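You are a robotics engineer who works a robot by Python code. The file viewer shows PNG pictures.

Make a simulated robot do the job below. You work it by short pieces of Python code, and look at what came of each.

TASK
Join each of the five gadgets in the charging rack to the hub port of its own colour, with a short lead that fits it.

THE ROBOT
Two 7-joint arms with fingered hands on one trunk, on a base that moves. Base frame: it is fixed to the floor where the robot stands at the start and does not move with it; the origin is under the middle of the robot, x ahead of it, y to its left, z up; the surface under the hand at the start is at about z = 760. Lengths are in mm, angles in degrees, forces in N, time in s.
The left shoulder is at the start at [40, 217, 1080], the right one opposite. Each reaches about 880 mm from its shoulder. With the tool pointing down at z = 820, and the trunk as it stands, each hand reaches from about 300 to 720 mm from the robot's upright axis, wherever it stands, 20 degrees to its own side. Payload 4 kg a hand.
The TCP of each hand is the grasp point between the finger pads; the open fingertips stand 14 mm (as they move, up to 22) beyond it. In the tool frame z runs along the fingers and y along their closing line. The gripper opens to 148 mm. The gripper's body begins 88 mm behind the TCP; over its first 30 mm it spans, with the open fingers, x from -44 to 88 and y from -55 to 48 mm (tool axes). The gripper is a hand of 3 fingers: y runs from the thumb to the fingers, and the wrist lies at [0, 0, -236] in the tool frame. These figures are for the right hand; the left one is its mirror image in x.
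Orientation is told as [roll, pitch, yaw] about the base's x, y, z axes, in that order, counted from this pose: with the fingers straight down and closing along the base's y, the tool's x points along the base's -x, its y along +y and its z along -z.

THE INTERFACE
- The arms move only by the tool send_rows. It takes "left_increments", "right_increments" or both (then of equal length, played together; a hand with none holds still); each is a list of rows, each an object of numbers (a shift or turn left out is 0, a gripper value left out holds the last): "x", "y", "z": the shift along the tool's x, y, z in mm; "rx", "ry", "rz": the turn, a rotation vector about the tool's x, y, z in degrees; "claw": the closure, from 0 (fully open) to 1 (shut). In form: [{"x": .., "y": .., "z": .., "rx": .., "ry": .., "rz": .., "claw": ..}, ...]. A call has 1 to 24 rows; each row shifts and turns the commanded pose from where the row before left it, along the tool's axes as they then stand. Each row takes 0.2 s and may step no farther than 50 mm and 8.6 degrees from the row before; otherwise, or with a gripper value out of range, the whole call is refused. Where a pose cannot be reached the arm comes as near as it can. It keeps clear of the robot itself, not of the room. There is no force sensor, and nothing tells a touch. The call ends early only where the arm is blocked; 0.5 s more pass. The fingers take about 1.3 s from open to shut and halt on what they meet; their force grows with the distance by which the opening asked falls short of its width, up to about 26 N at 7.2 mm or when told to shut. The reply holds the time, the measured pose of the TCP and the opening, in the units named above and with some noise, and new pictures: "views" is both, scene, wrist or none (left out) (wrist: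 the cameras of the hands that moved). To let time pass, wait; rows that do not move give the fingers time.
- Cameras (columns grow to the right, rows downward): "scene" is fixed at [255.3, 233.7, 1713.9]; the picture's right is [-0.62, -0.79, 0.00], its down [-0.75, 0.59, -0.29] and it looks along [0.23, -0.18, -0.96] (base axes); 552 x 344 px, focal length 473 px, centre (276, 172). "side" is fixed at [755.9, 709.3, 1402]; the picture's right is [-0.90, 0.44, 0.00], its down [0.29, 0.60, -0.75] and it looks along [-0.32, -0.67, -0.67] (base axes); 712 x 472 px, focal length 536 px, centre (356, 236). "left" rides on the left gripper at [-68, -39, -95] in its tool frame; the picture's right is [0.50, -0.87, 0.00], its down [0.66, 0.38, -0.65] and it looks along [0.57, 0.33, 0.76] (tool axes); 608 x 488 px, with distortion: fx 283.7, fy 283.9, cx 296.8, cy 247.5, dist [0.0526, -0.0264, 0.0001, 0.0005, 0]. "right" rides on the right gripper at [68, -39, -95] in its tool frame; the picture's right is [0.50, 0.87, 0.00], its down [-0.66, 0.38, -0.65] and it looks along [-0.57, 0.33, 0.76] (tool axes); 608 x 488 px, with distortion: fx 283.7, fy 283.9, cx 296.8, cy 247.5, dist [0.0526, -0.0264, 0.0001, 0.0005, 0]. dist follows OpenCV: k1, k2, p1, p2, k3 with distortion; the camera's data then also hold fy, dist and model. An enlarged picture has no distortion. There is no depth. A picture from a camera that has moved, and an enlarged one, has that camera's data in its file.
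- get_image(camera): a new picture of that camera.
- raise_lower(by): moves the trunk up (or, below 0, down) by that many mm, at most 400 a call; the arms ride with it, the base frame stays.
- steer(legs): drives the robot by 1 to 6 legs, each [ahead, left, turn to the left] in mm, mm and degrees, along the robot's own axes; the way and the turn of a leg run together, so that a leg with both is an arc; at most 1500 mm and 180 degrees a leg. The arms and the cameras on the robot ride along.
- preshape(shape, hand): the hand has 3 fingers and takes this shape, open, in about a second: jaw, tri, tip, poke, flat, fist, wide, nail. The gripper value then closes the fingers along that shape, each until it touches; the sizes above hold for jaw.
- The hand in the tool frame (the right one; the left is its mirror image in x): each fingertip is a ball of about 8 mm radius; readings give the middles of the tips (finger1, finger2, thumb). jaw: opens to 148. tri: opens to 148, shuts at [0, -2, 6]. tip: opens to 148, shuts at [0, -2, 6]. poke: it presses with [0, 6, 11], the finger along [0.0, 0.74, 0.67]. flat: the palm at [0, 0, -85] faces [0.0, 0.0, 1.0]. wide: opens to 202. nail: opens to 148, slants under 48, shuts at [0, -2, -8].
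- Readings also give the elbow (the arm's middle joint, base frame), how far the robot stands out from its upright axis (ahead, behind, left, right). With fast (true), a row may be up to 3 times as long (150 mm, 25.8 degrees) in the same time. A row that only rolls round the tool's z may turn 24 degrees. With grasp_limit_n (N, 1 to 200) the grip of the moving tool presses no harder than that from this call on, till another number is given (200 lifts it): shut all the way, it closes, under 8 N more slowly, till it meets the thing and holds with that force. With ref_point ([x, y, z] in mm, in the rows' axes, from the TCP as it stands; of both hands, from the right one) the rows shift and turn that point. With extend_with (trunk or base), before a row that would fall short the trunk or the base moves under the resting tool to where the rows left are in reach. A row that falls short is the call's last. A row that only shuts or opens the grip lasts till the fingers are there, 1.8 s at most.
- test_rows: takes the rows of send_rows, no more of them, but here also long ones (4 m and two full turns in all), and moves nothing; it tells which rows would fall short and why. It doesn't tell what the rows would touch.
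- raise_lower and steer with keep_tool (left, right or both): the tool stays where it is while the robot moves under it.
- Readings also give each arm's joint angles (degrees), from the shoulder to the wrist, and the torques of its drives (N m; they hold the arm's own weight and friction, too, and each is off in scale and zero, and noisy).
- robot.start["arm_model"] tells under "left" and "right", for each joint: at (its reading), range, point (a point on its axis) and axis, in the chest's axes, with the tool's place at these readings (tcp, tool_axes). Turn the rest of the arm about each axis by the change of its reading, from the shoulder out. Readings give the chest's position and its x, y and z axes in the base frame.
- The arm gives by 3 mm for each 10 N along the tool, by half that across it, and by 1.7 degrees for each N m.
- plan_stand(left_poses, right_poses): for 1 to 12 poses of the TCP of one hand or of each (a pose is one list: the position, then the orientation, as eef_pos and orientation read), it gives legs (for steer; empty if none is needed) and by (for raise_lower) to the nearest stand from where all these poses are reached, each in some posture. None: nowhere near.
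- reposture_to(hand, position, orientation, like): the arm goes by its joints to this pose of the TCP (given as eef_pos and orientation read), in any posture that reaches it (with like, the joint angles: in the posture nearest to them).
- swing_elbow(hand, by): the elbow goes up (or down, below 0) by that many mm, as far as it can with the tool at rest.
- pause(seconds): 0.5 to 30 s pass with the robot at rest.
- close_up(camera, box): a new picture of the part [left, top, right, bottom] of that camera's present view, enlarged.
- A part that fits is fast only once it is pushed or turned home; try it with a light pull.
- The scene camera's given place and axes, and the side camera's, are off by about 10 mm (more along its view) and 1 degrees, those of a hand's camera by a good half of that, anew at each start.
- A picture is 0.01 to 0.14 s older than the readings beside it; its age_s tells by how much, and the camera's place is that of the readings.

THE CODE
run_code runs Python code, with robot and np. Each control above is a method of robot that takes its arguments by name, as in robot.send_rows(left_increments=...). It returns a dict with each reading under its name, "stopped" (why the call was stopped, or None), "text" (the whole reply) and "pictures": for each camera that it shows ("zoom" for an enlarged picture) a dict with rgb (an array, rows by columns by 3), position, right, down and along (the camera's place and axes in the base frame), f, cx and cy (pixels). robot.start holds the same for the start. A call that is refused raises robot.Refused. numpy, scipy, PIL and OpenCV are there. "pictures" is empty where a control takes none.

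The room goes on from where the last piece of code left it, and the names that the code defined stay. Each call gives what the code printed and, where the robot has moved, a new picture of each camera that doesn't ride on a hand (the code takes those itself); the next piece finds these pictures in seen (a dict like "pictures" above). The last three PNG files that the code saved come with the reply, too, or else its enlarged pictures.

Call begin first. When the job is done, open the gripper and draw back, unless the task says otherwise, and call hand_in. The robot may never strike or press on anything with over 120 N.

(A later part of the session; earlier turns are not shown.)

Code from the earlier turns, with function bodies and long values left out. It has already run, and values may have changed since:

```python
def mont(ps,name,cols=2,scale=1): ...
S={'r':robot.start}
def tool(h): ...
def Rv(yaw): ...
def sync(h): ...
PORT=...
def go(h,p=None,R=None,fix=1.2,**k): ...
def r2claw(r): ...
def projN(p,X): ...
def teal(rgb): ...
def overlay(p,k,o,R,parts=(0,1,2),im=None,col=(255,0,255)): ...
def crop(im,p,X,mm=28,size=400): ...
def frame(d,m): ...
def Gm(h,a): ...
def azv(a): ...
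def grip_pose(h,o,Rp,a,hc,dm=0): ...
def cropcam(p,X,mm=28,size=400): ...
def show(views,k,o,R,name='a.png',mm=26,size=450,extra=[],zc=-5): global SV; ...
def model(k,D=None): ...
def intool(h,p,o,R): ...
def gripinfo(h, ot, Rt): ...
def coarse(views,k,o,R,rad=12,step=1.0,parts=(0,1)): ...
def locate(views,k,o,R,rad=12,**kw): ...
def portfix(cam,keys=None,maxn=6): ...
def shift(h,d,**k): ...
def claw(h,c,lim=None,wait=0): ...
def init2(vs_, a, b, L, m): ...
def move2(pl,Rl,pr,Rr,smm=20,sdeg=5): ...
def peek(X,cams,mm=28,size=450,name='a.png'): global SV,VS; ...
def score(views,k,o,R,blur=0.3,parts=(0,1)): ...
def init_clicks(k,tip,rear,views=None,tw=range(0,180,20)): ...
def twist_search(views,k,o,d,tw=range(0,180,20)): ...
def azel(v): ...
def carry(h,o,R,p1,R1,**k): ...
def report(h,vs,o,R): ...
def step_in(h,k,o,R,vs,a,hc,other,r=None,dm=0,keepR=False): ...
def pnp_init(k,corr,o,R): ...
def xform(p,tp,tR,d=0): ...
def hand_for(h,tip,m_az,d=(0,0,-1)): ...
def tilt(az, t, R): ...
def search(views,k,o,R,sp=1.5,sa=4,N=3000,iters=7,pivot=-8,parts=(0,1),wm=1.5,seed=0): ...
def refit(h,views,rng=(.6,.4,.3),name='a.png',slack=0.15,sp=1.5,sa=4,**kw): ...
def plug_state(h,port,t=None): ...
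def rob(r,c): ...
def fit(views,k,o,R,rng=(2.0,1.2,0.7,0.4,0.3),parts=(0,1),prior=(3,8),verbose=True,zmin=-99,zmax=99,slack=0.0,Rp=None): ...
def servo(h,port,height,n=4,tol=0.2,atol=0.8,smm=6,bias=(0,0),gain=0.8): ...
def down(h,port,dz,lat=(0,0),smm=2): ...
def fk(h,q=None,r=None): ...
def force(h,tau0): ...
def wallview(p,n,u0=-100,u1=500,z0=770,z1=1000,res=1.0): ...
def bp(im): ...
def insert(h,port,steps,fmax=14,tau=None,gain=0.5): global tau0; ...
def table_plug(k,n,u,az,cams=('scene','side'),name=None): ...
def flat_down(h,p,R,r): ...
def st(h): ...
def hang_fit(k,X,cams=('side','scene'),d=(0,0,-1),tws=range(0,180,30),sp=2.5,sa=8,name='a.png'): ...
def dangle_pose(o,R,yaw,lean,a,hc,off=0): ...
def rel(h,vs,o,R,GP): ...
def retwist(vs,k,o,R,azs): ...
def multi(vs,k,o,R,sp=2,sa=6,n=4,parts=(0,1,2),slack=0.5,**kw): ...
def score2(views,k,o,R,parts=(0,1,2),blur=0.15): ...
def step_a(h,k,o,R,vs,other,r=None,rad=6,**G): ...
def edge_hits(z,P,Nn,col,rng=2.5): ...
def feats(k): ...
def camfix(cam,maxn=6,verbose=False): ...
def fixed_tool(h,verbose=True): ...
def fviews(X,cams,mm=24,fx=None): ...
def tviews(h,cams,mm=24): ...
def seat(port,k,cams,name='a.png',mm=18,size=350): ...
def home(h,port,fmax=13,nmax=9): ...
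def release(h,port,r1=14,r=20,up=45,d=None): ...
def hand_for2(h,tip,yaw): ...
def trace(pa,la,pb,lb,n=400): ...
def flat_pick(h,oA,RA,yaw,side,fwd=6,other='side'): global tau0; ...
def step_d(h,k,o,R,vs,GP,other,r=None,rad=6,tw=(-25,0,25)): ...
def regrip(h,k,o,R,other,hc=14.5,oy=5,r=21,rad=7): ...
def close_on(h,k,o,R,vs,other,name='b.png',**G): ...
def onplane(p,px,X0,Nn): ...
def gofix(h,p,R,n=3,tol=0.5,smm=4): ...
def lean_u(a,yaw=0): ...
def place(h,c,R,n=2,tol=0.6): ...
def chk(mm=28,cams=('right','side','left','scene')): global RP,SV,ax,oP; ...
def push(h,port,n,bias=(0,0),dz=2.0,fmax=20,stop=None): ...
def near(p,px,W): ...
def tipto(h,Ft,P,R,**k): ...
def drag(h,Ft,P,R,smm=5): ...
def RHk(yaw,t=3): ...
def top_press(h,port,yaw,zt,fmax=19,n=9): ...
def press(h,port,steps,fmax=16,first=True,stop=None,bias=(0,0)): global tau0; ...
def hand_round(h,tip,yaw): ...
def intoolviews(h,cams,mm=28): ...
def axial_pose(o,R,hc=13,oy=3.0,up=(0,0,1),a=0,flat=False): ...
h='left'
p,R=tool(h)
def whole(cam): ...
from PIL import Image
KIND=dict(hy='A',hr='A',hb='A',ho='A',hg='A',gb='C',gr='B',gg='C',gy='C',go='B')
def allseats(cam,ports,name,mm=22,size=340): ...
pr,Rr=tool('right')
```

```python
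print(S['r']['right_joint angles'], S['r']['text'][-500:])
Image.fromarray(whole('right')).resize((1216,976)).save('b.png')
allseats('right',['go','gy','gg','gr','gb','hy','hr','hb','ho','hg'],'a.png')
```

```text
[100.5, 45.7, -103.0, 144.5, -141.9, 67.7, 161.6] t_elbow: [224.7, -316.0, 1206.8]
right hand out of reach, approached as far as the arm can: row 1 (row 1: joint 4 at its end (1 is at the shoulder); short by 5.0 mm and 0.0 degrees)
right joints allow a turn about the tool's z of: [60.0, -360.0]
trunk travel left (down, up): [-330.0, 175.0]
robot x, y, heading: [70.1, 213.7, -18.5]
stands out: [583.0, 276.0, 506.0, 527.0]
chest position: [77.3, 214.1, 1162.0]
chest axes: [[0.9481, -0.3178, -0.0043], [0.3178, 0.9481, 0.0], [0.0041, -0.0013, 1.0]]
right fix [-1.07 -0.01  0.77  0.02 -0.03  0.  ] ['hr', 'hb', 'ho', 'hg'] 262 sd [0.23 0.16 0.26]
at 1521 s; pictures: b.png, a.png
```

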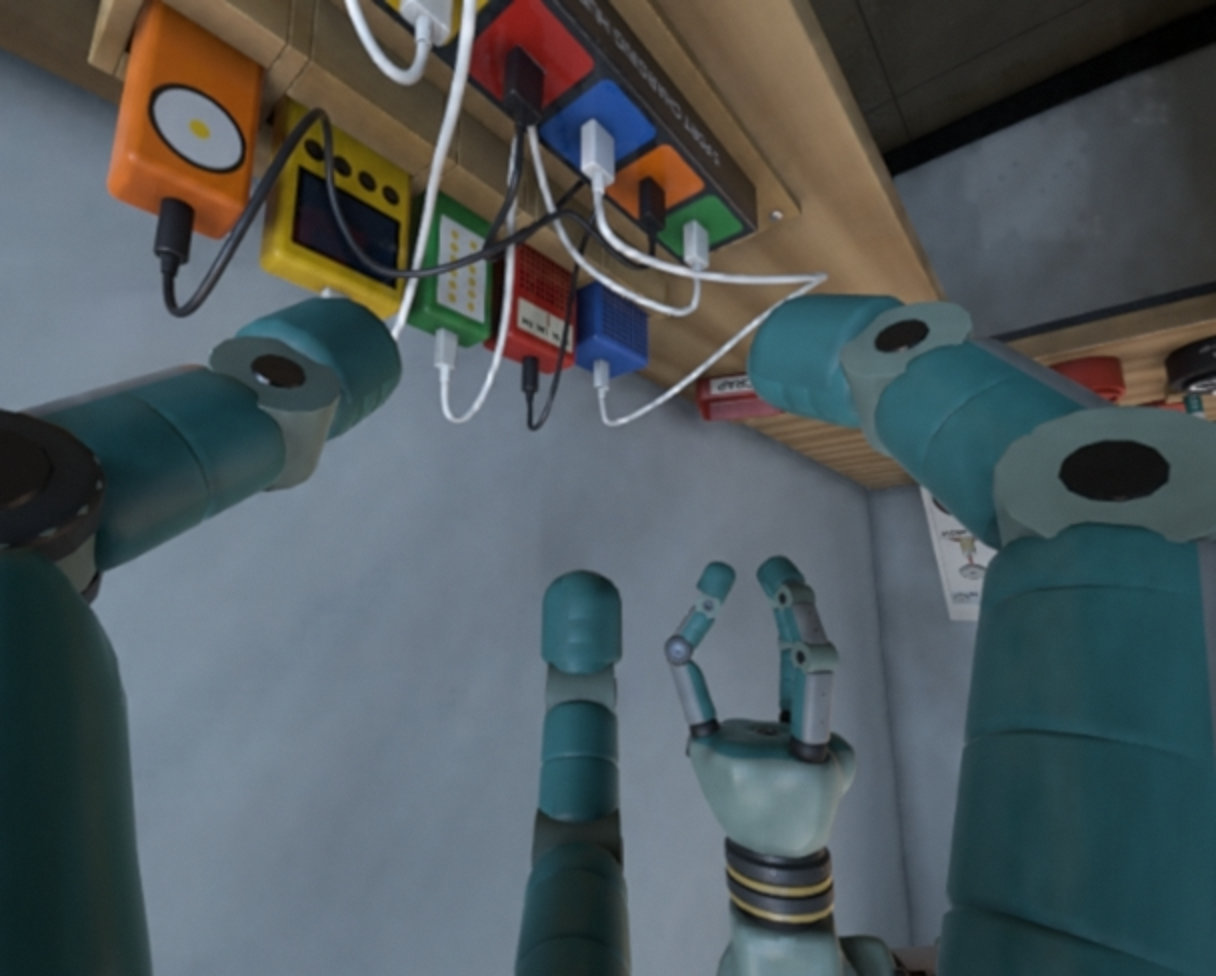

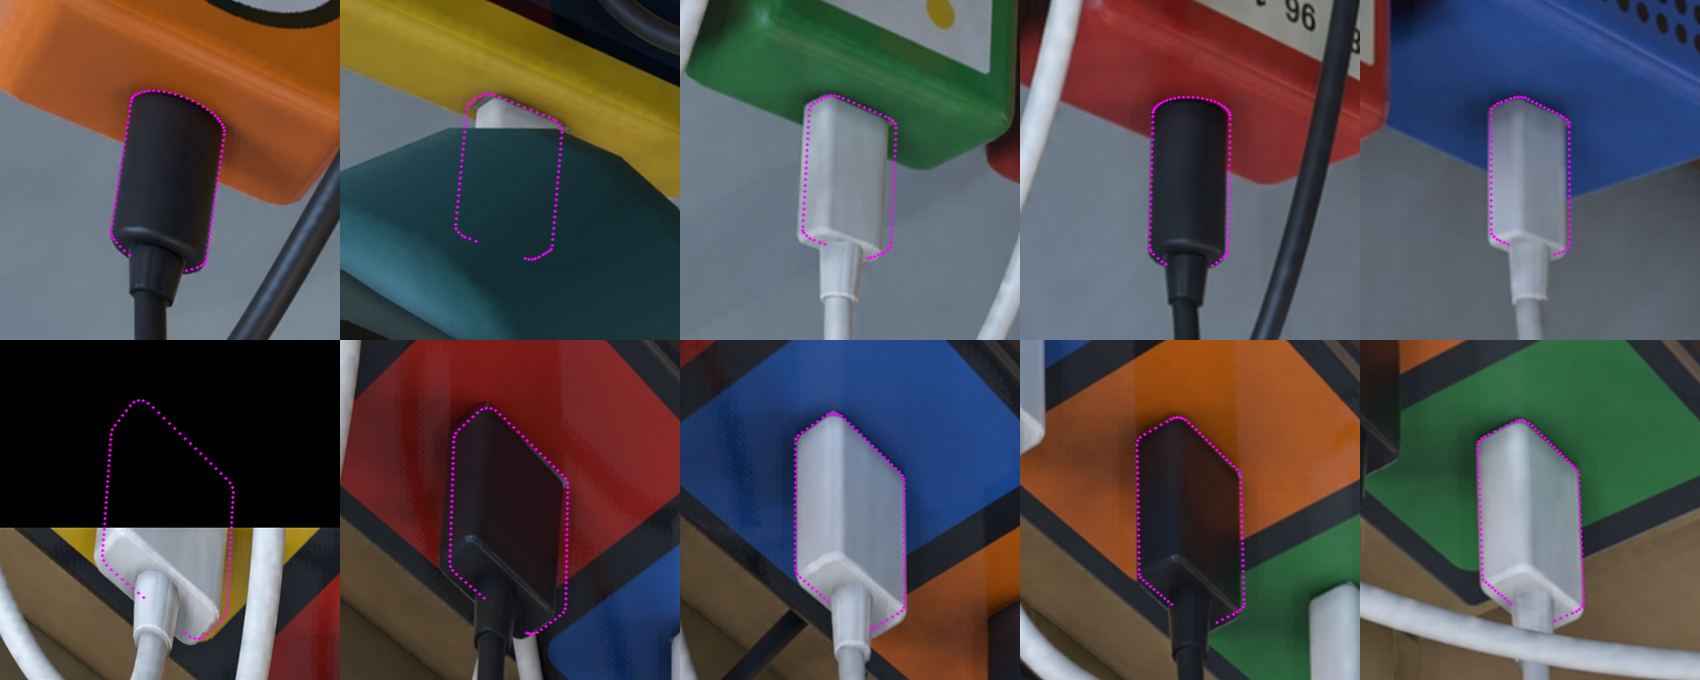

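```python
go('right',[415,90,990],tilt(28,38,Rv(20)),smm=10,sdeg=4)
Image.fromarray(whole('right')).resize((1216,976)).save('b.png')
allseats('right',['go','gy','gg','gr','gb','hy','hr','hb','ho','hg'],'a.png')
```

```text
Traceback (most recent call last):
  File "code248", line 1, in <module>
    go('right',[415,90,990],tilt(28,38,Rv(20)),smm=10,sdeg=4)
    ~~^^^^^^^^^^^^^^^^^^^^^^^^^^^^^^^^^^^^^^^^^^^^^^^^^^^^^^^
  File "code16", line 5, in go
    sync(h); move(h,p,R,v=False,tol=12,**k)
             ~~~~^^^^^^^^^^^^^^^^^^^^^^^^^^
  File "code11", line 11, in move
    if not ok: raise Short('not moved: '+t)
               ^^^^^^^^^^^^^^^^^^^^^^^^^^^^
Short: not moved: right hand would fall short: row 2, 3, 5, 7 (row 2: joint 4 at its end (1 is at the shoulder); short by 10.0 mm and 2.0 degrees; the last pose is in reach with the trunk moved by -100.0 mm; with extend_with the robot looks for a place from which the rows are in reach)
at 1521 s; pictures: scene, side
```

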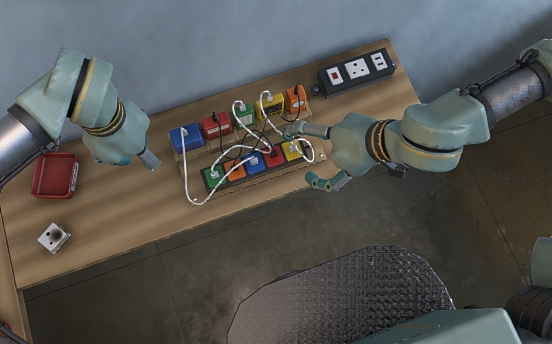

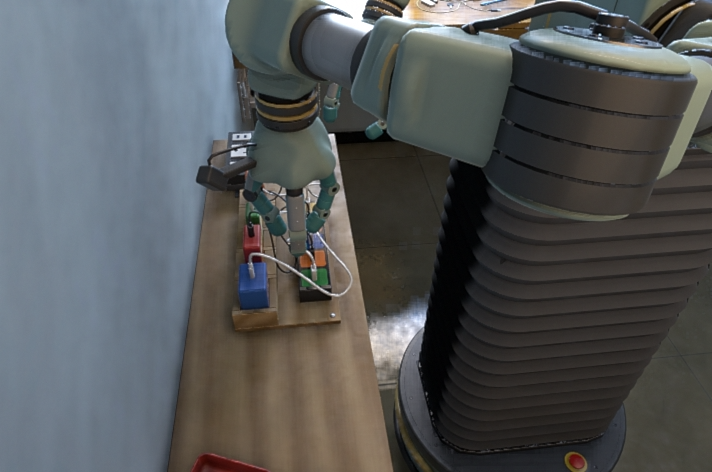

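```python
sync('right')
go('right',[440,160,1000],tool('right')[1],smm=10,sdeg=4)
go('right',[450,100,1005],tilt(18,38,Rv(20)),smm=10,sdeg=4)
Image.fromarray(whole('right')).resize((1216,976)).save('b.png')
allseats('right',['go','gy','gg','gr','gb','hy','hr','hb','ho','hg'],'a.png')
```

```text
right at [ 440.59  160.36 1000.42] err [0.59 0.36 0.42] [0.04 0.   0.2 ] j [101.4, 45.5, -97.6, 136.4, -130.7, 66.8, 151.5]
right at [ 448.95   99.05 1004.64] err [-1.05 -0.95 -0.36] [ 0.03 -0.21 -0.  ] j [109.9, 43.3, -106.0, 143.5, -148.1, 87.5, 152.0]
right fix [-0.68  0.04 -0.06 -0.04 -0.01  0.01] ['hy', 'hr', 'hb', 'ho', 'hg'] 273 sd [0.25 0.15 0.29]
at 1526 s; pictures: scene, side, b.png, a.png
```

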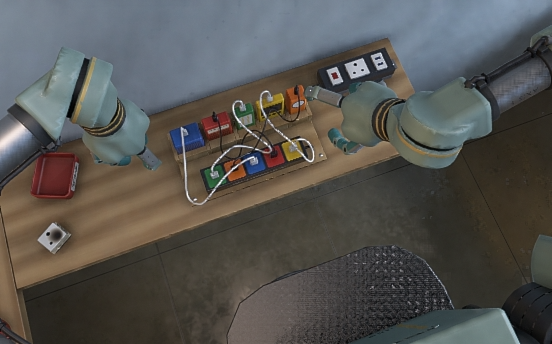

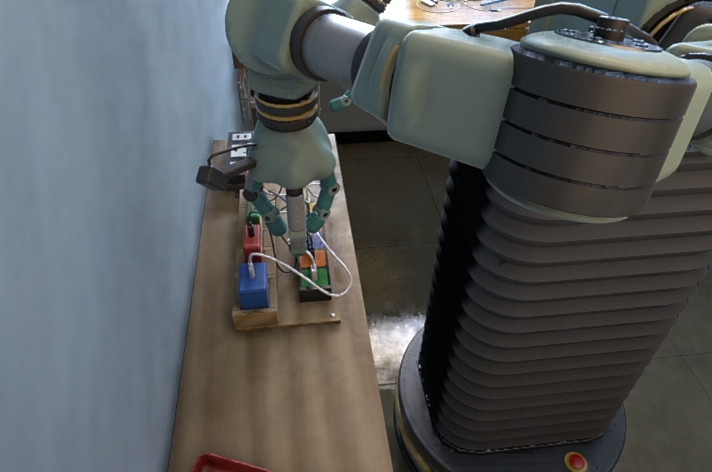

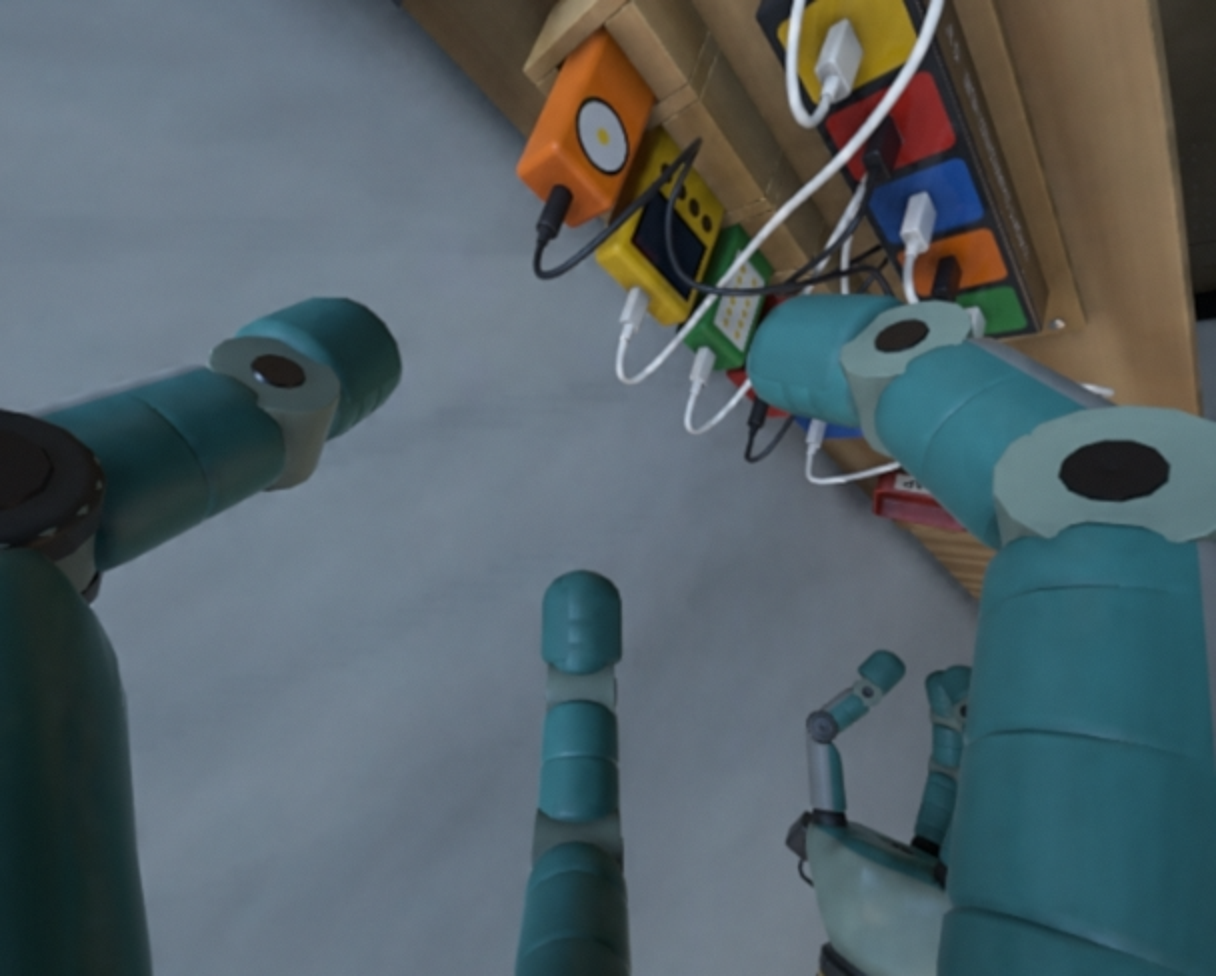

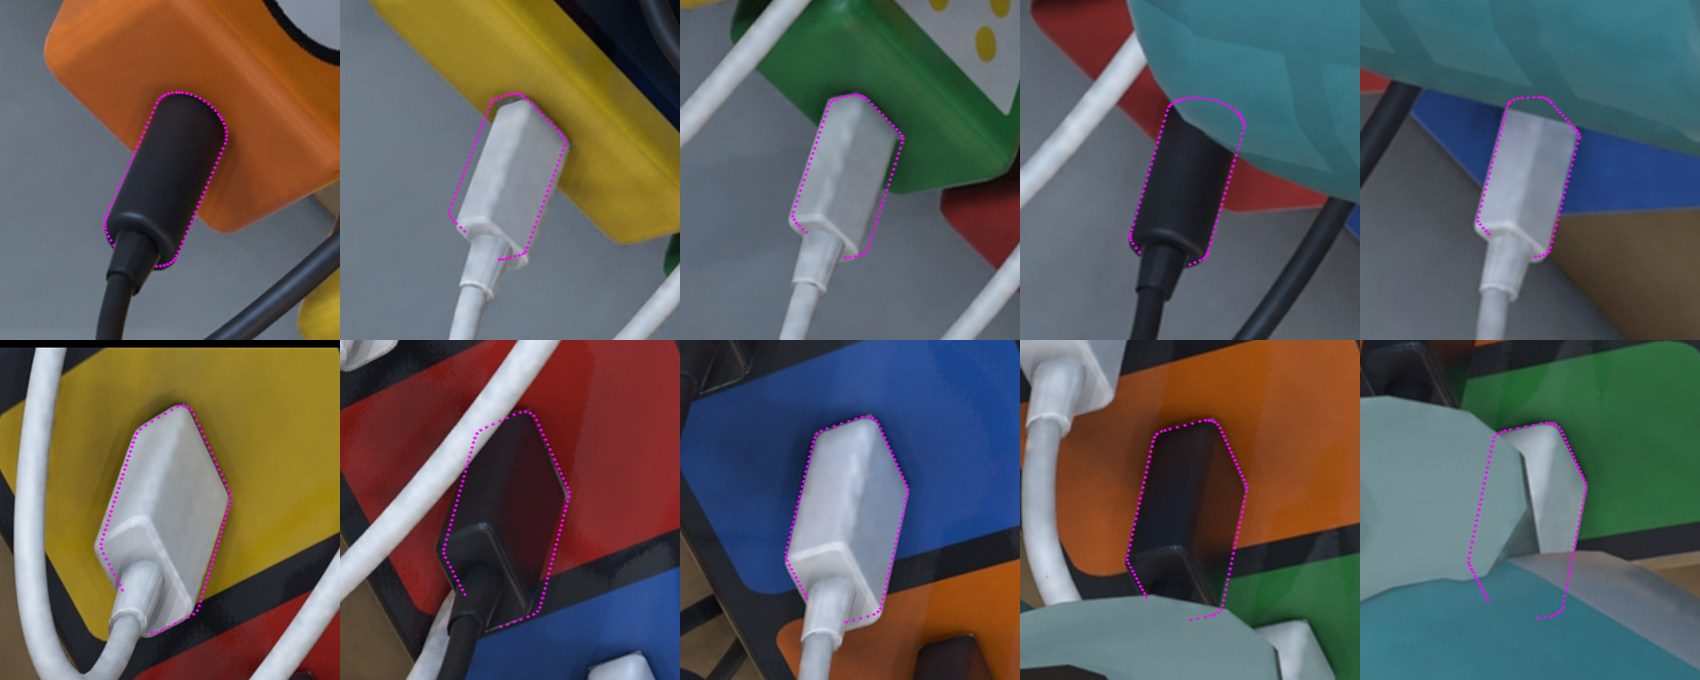

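```python
f=camfix('right')[2]
ims=[]
for pt in ['gy','gg','hy']:
    X=PORT[pt]; v=fviews(X+[0,0,3],['right'],14,{'right':f})[0]; ims.append(cropcam(v,X+[0,0,3],14,550))
mont(ims,'b.png',cols=3)
go('right',[455,-40,1010],Rv(15),smm=15,sdeg=5)
go('right',[440,-170,1010],Rv(10),smm=20,sdeg=5)
go('left',[440,540,1010],Rv(100),smm=20,sdeg=6)
claw('left',0); claw('right',0)
z=robot.close_up(camera='scene',box=[150,65,350,215])['pictures']['zoom']['rgb']
Image.fromarray(z).resize((1200,int(1200*z.shape[0]/z.shape[1])),Image.LANCZOS).save('a.png')
```

```text
right at [ 454.83  -39.87 1009.22] err [-0.17  0.13 -0.78] [-0.16  0.23  0.06] j [119.3, 49.7, -114.8, 110.4, -103.6, 99.0, 100.2]
right at [ 441.07 -169.19 1011.61] err [1.07 0.81 1.61] [0.3  0.14 0.1 ] j [125.5, 64.9, -121.3, 105.2, -109.2, 106.0, 82.2]
left at [ 438.65  539.78 1008.57] err [-1.35 -0.22 -1.43] [-0.26  0.07 -0.39] j [115.5, 58.4, -108.0, 112.0, -110.6, 107.5, 26.8]
left width 146.4 [[-71.0, 40.1, 5.9], [71.8, 41.1, 5.7], [-0.6, -81.4, 5.5]]
right width 147.1 [[70.7, 40.7, 5.3], [-71.0, 40.4, 5.6], [0.5, -82.2, 6.0]]
at 1539 s; pictures: scene, side, b.png, a.png
```

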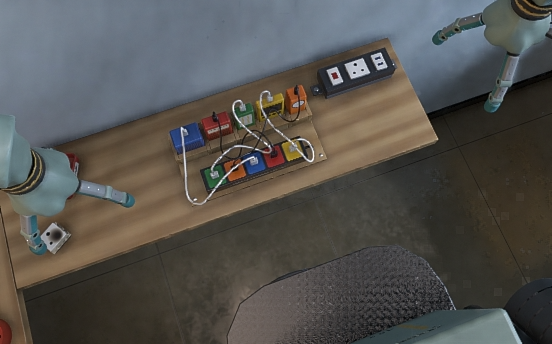

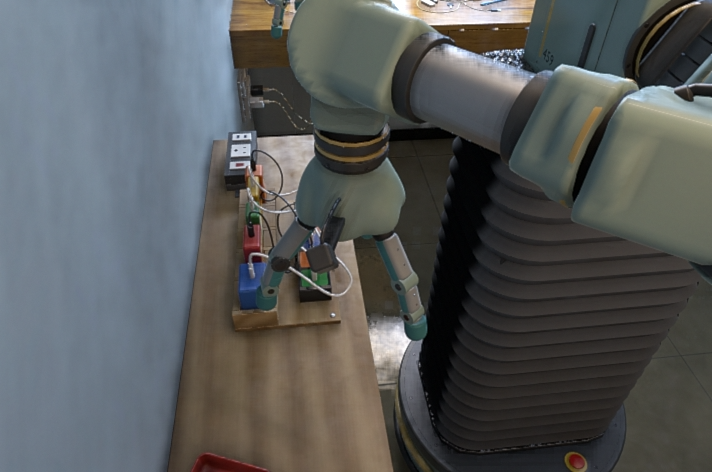

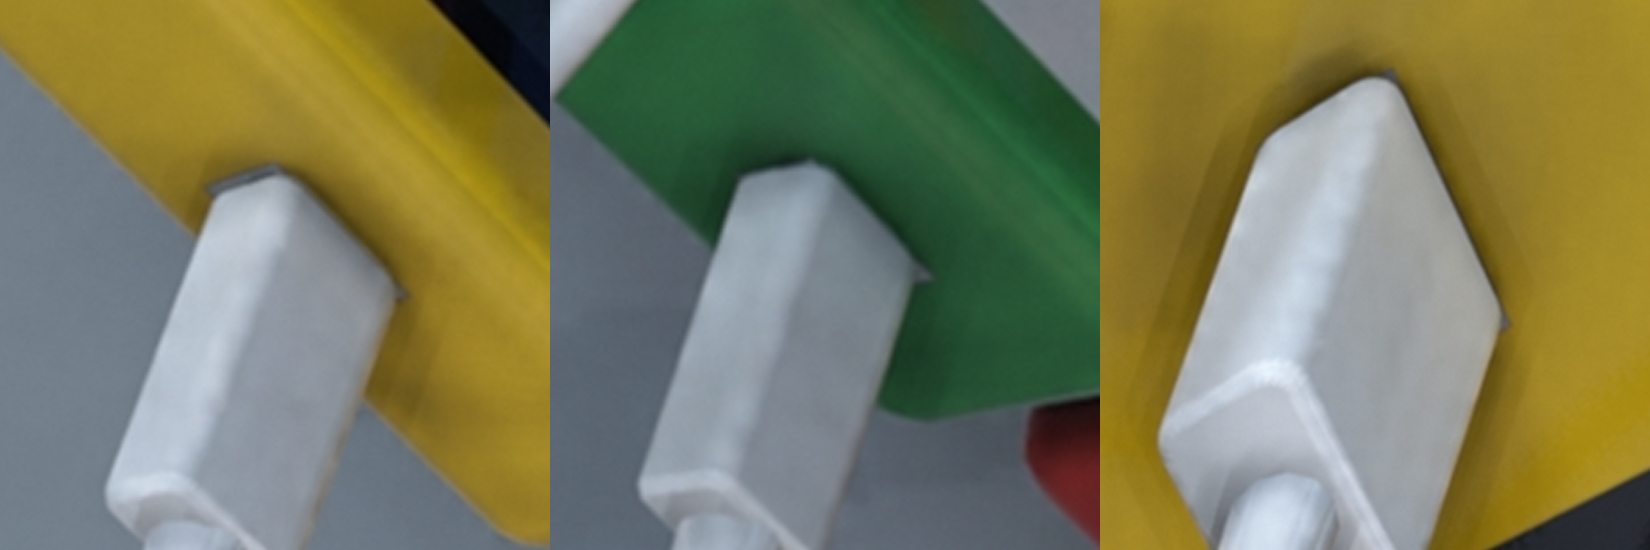

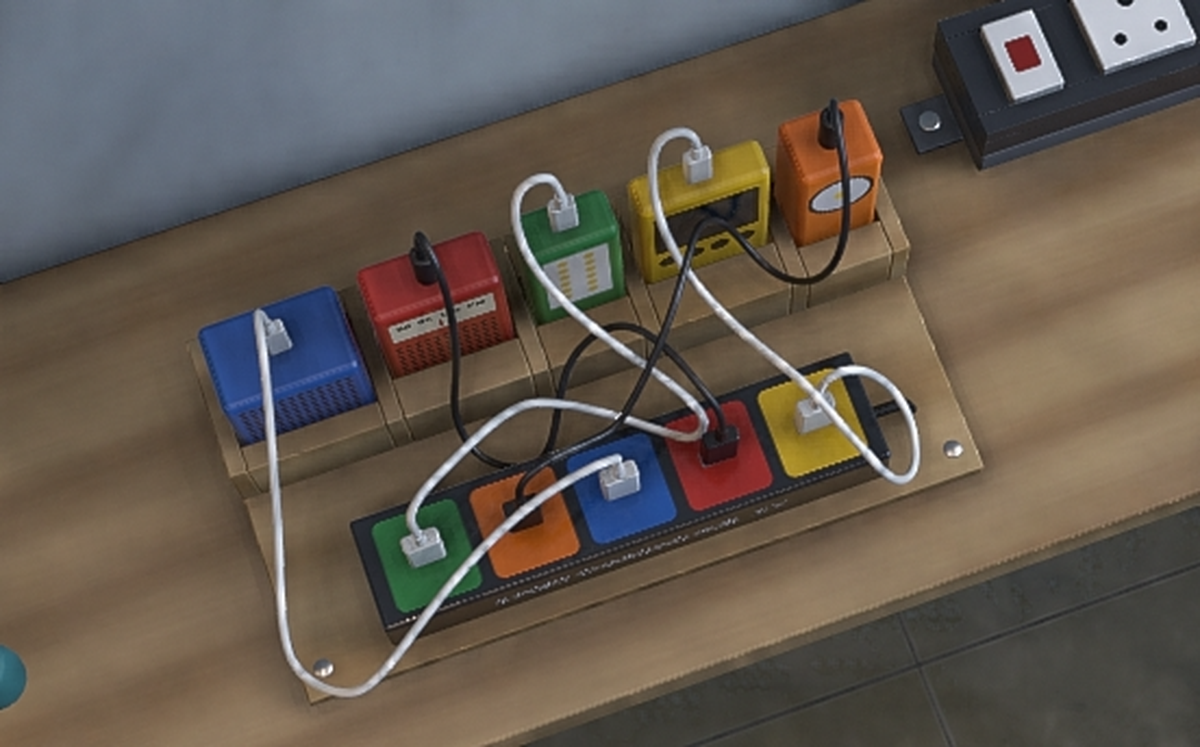

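```python
robot.pause(seconds=8)
a=robot.start['pictures']['scene']['rgb']; b=whole('scene')
Image.fromarray(np.hstack([a,b])).resize((1766,550),Image.LANCZOS).save('b.png')
z=robot.close_up(camera='scene',box=[150,65,350,215])['pictures']['zoom']['rgb']
Image.fromarray(z).resize((1200,int(1200*z.shape[0]/z.shape[1])),Image.LANCZOS).save('a.png')
```

```text
at 1547 s; pictures: scene, side, b.png, a.png
```

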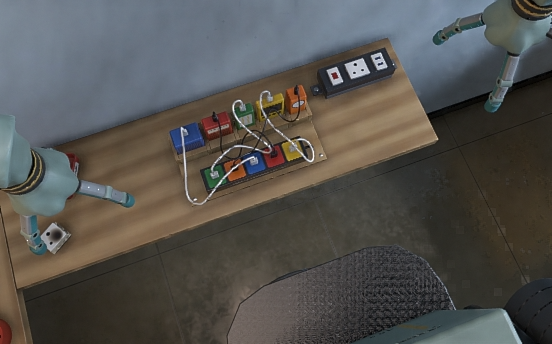

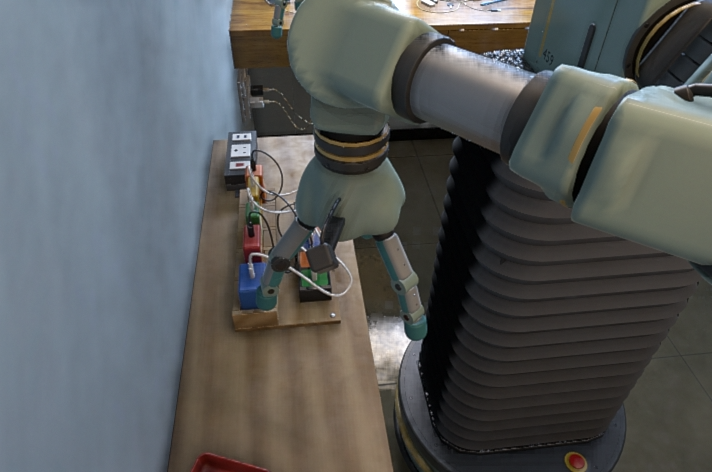

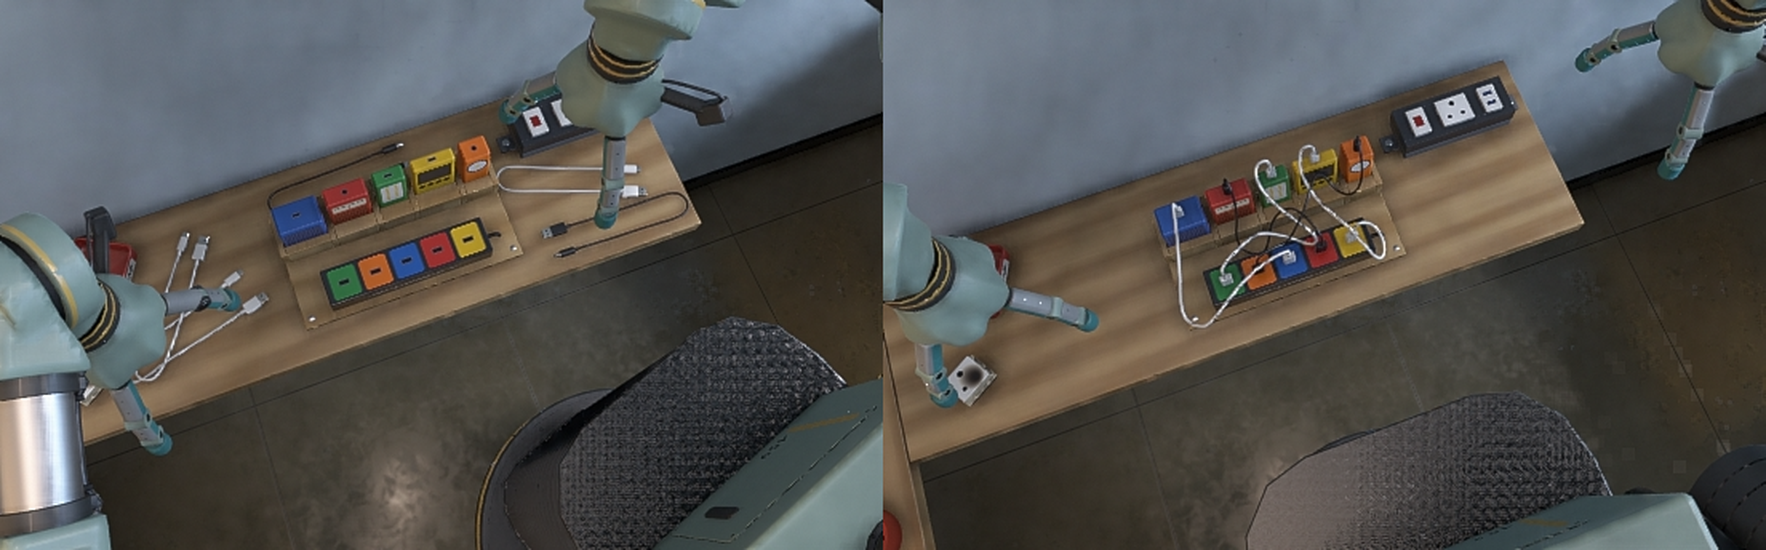

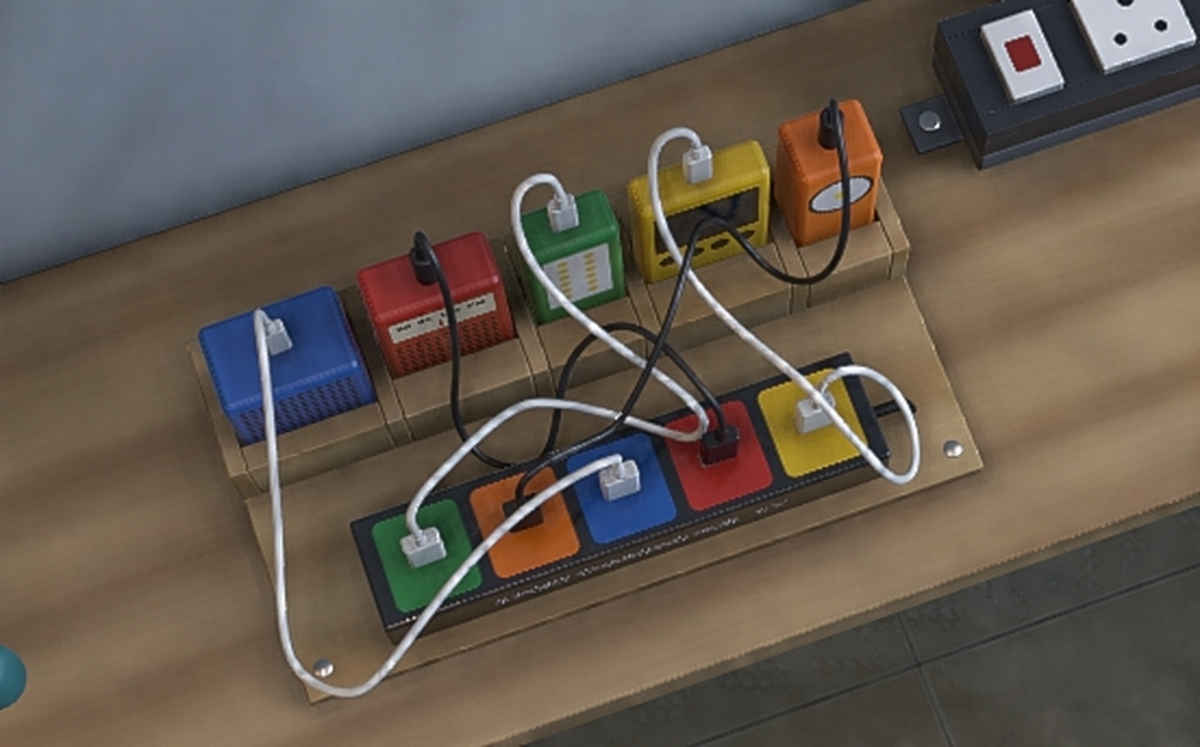

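Request:
hand_in()

```text
Handed in.
```

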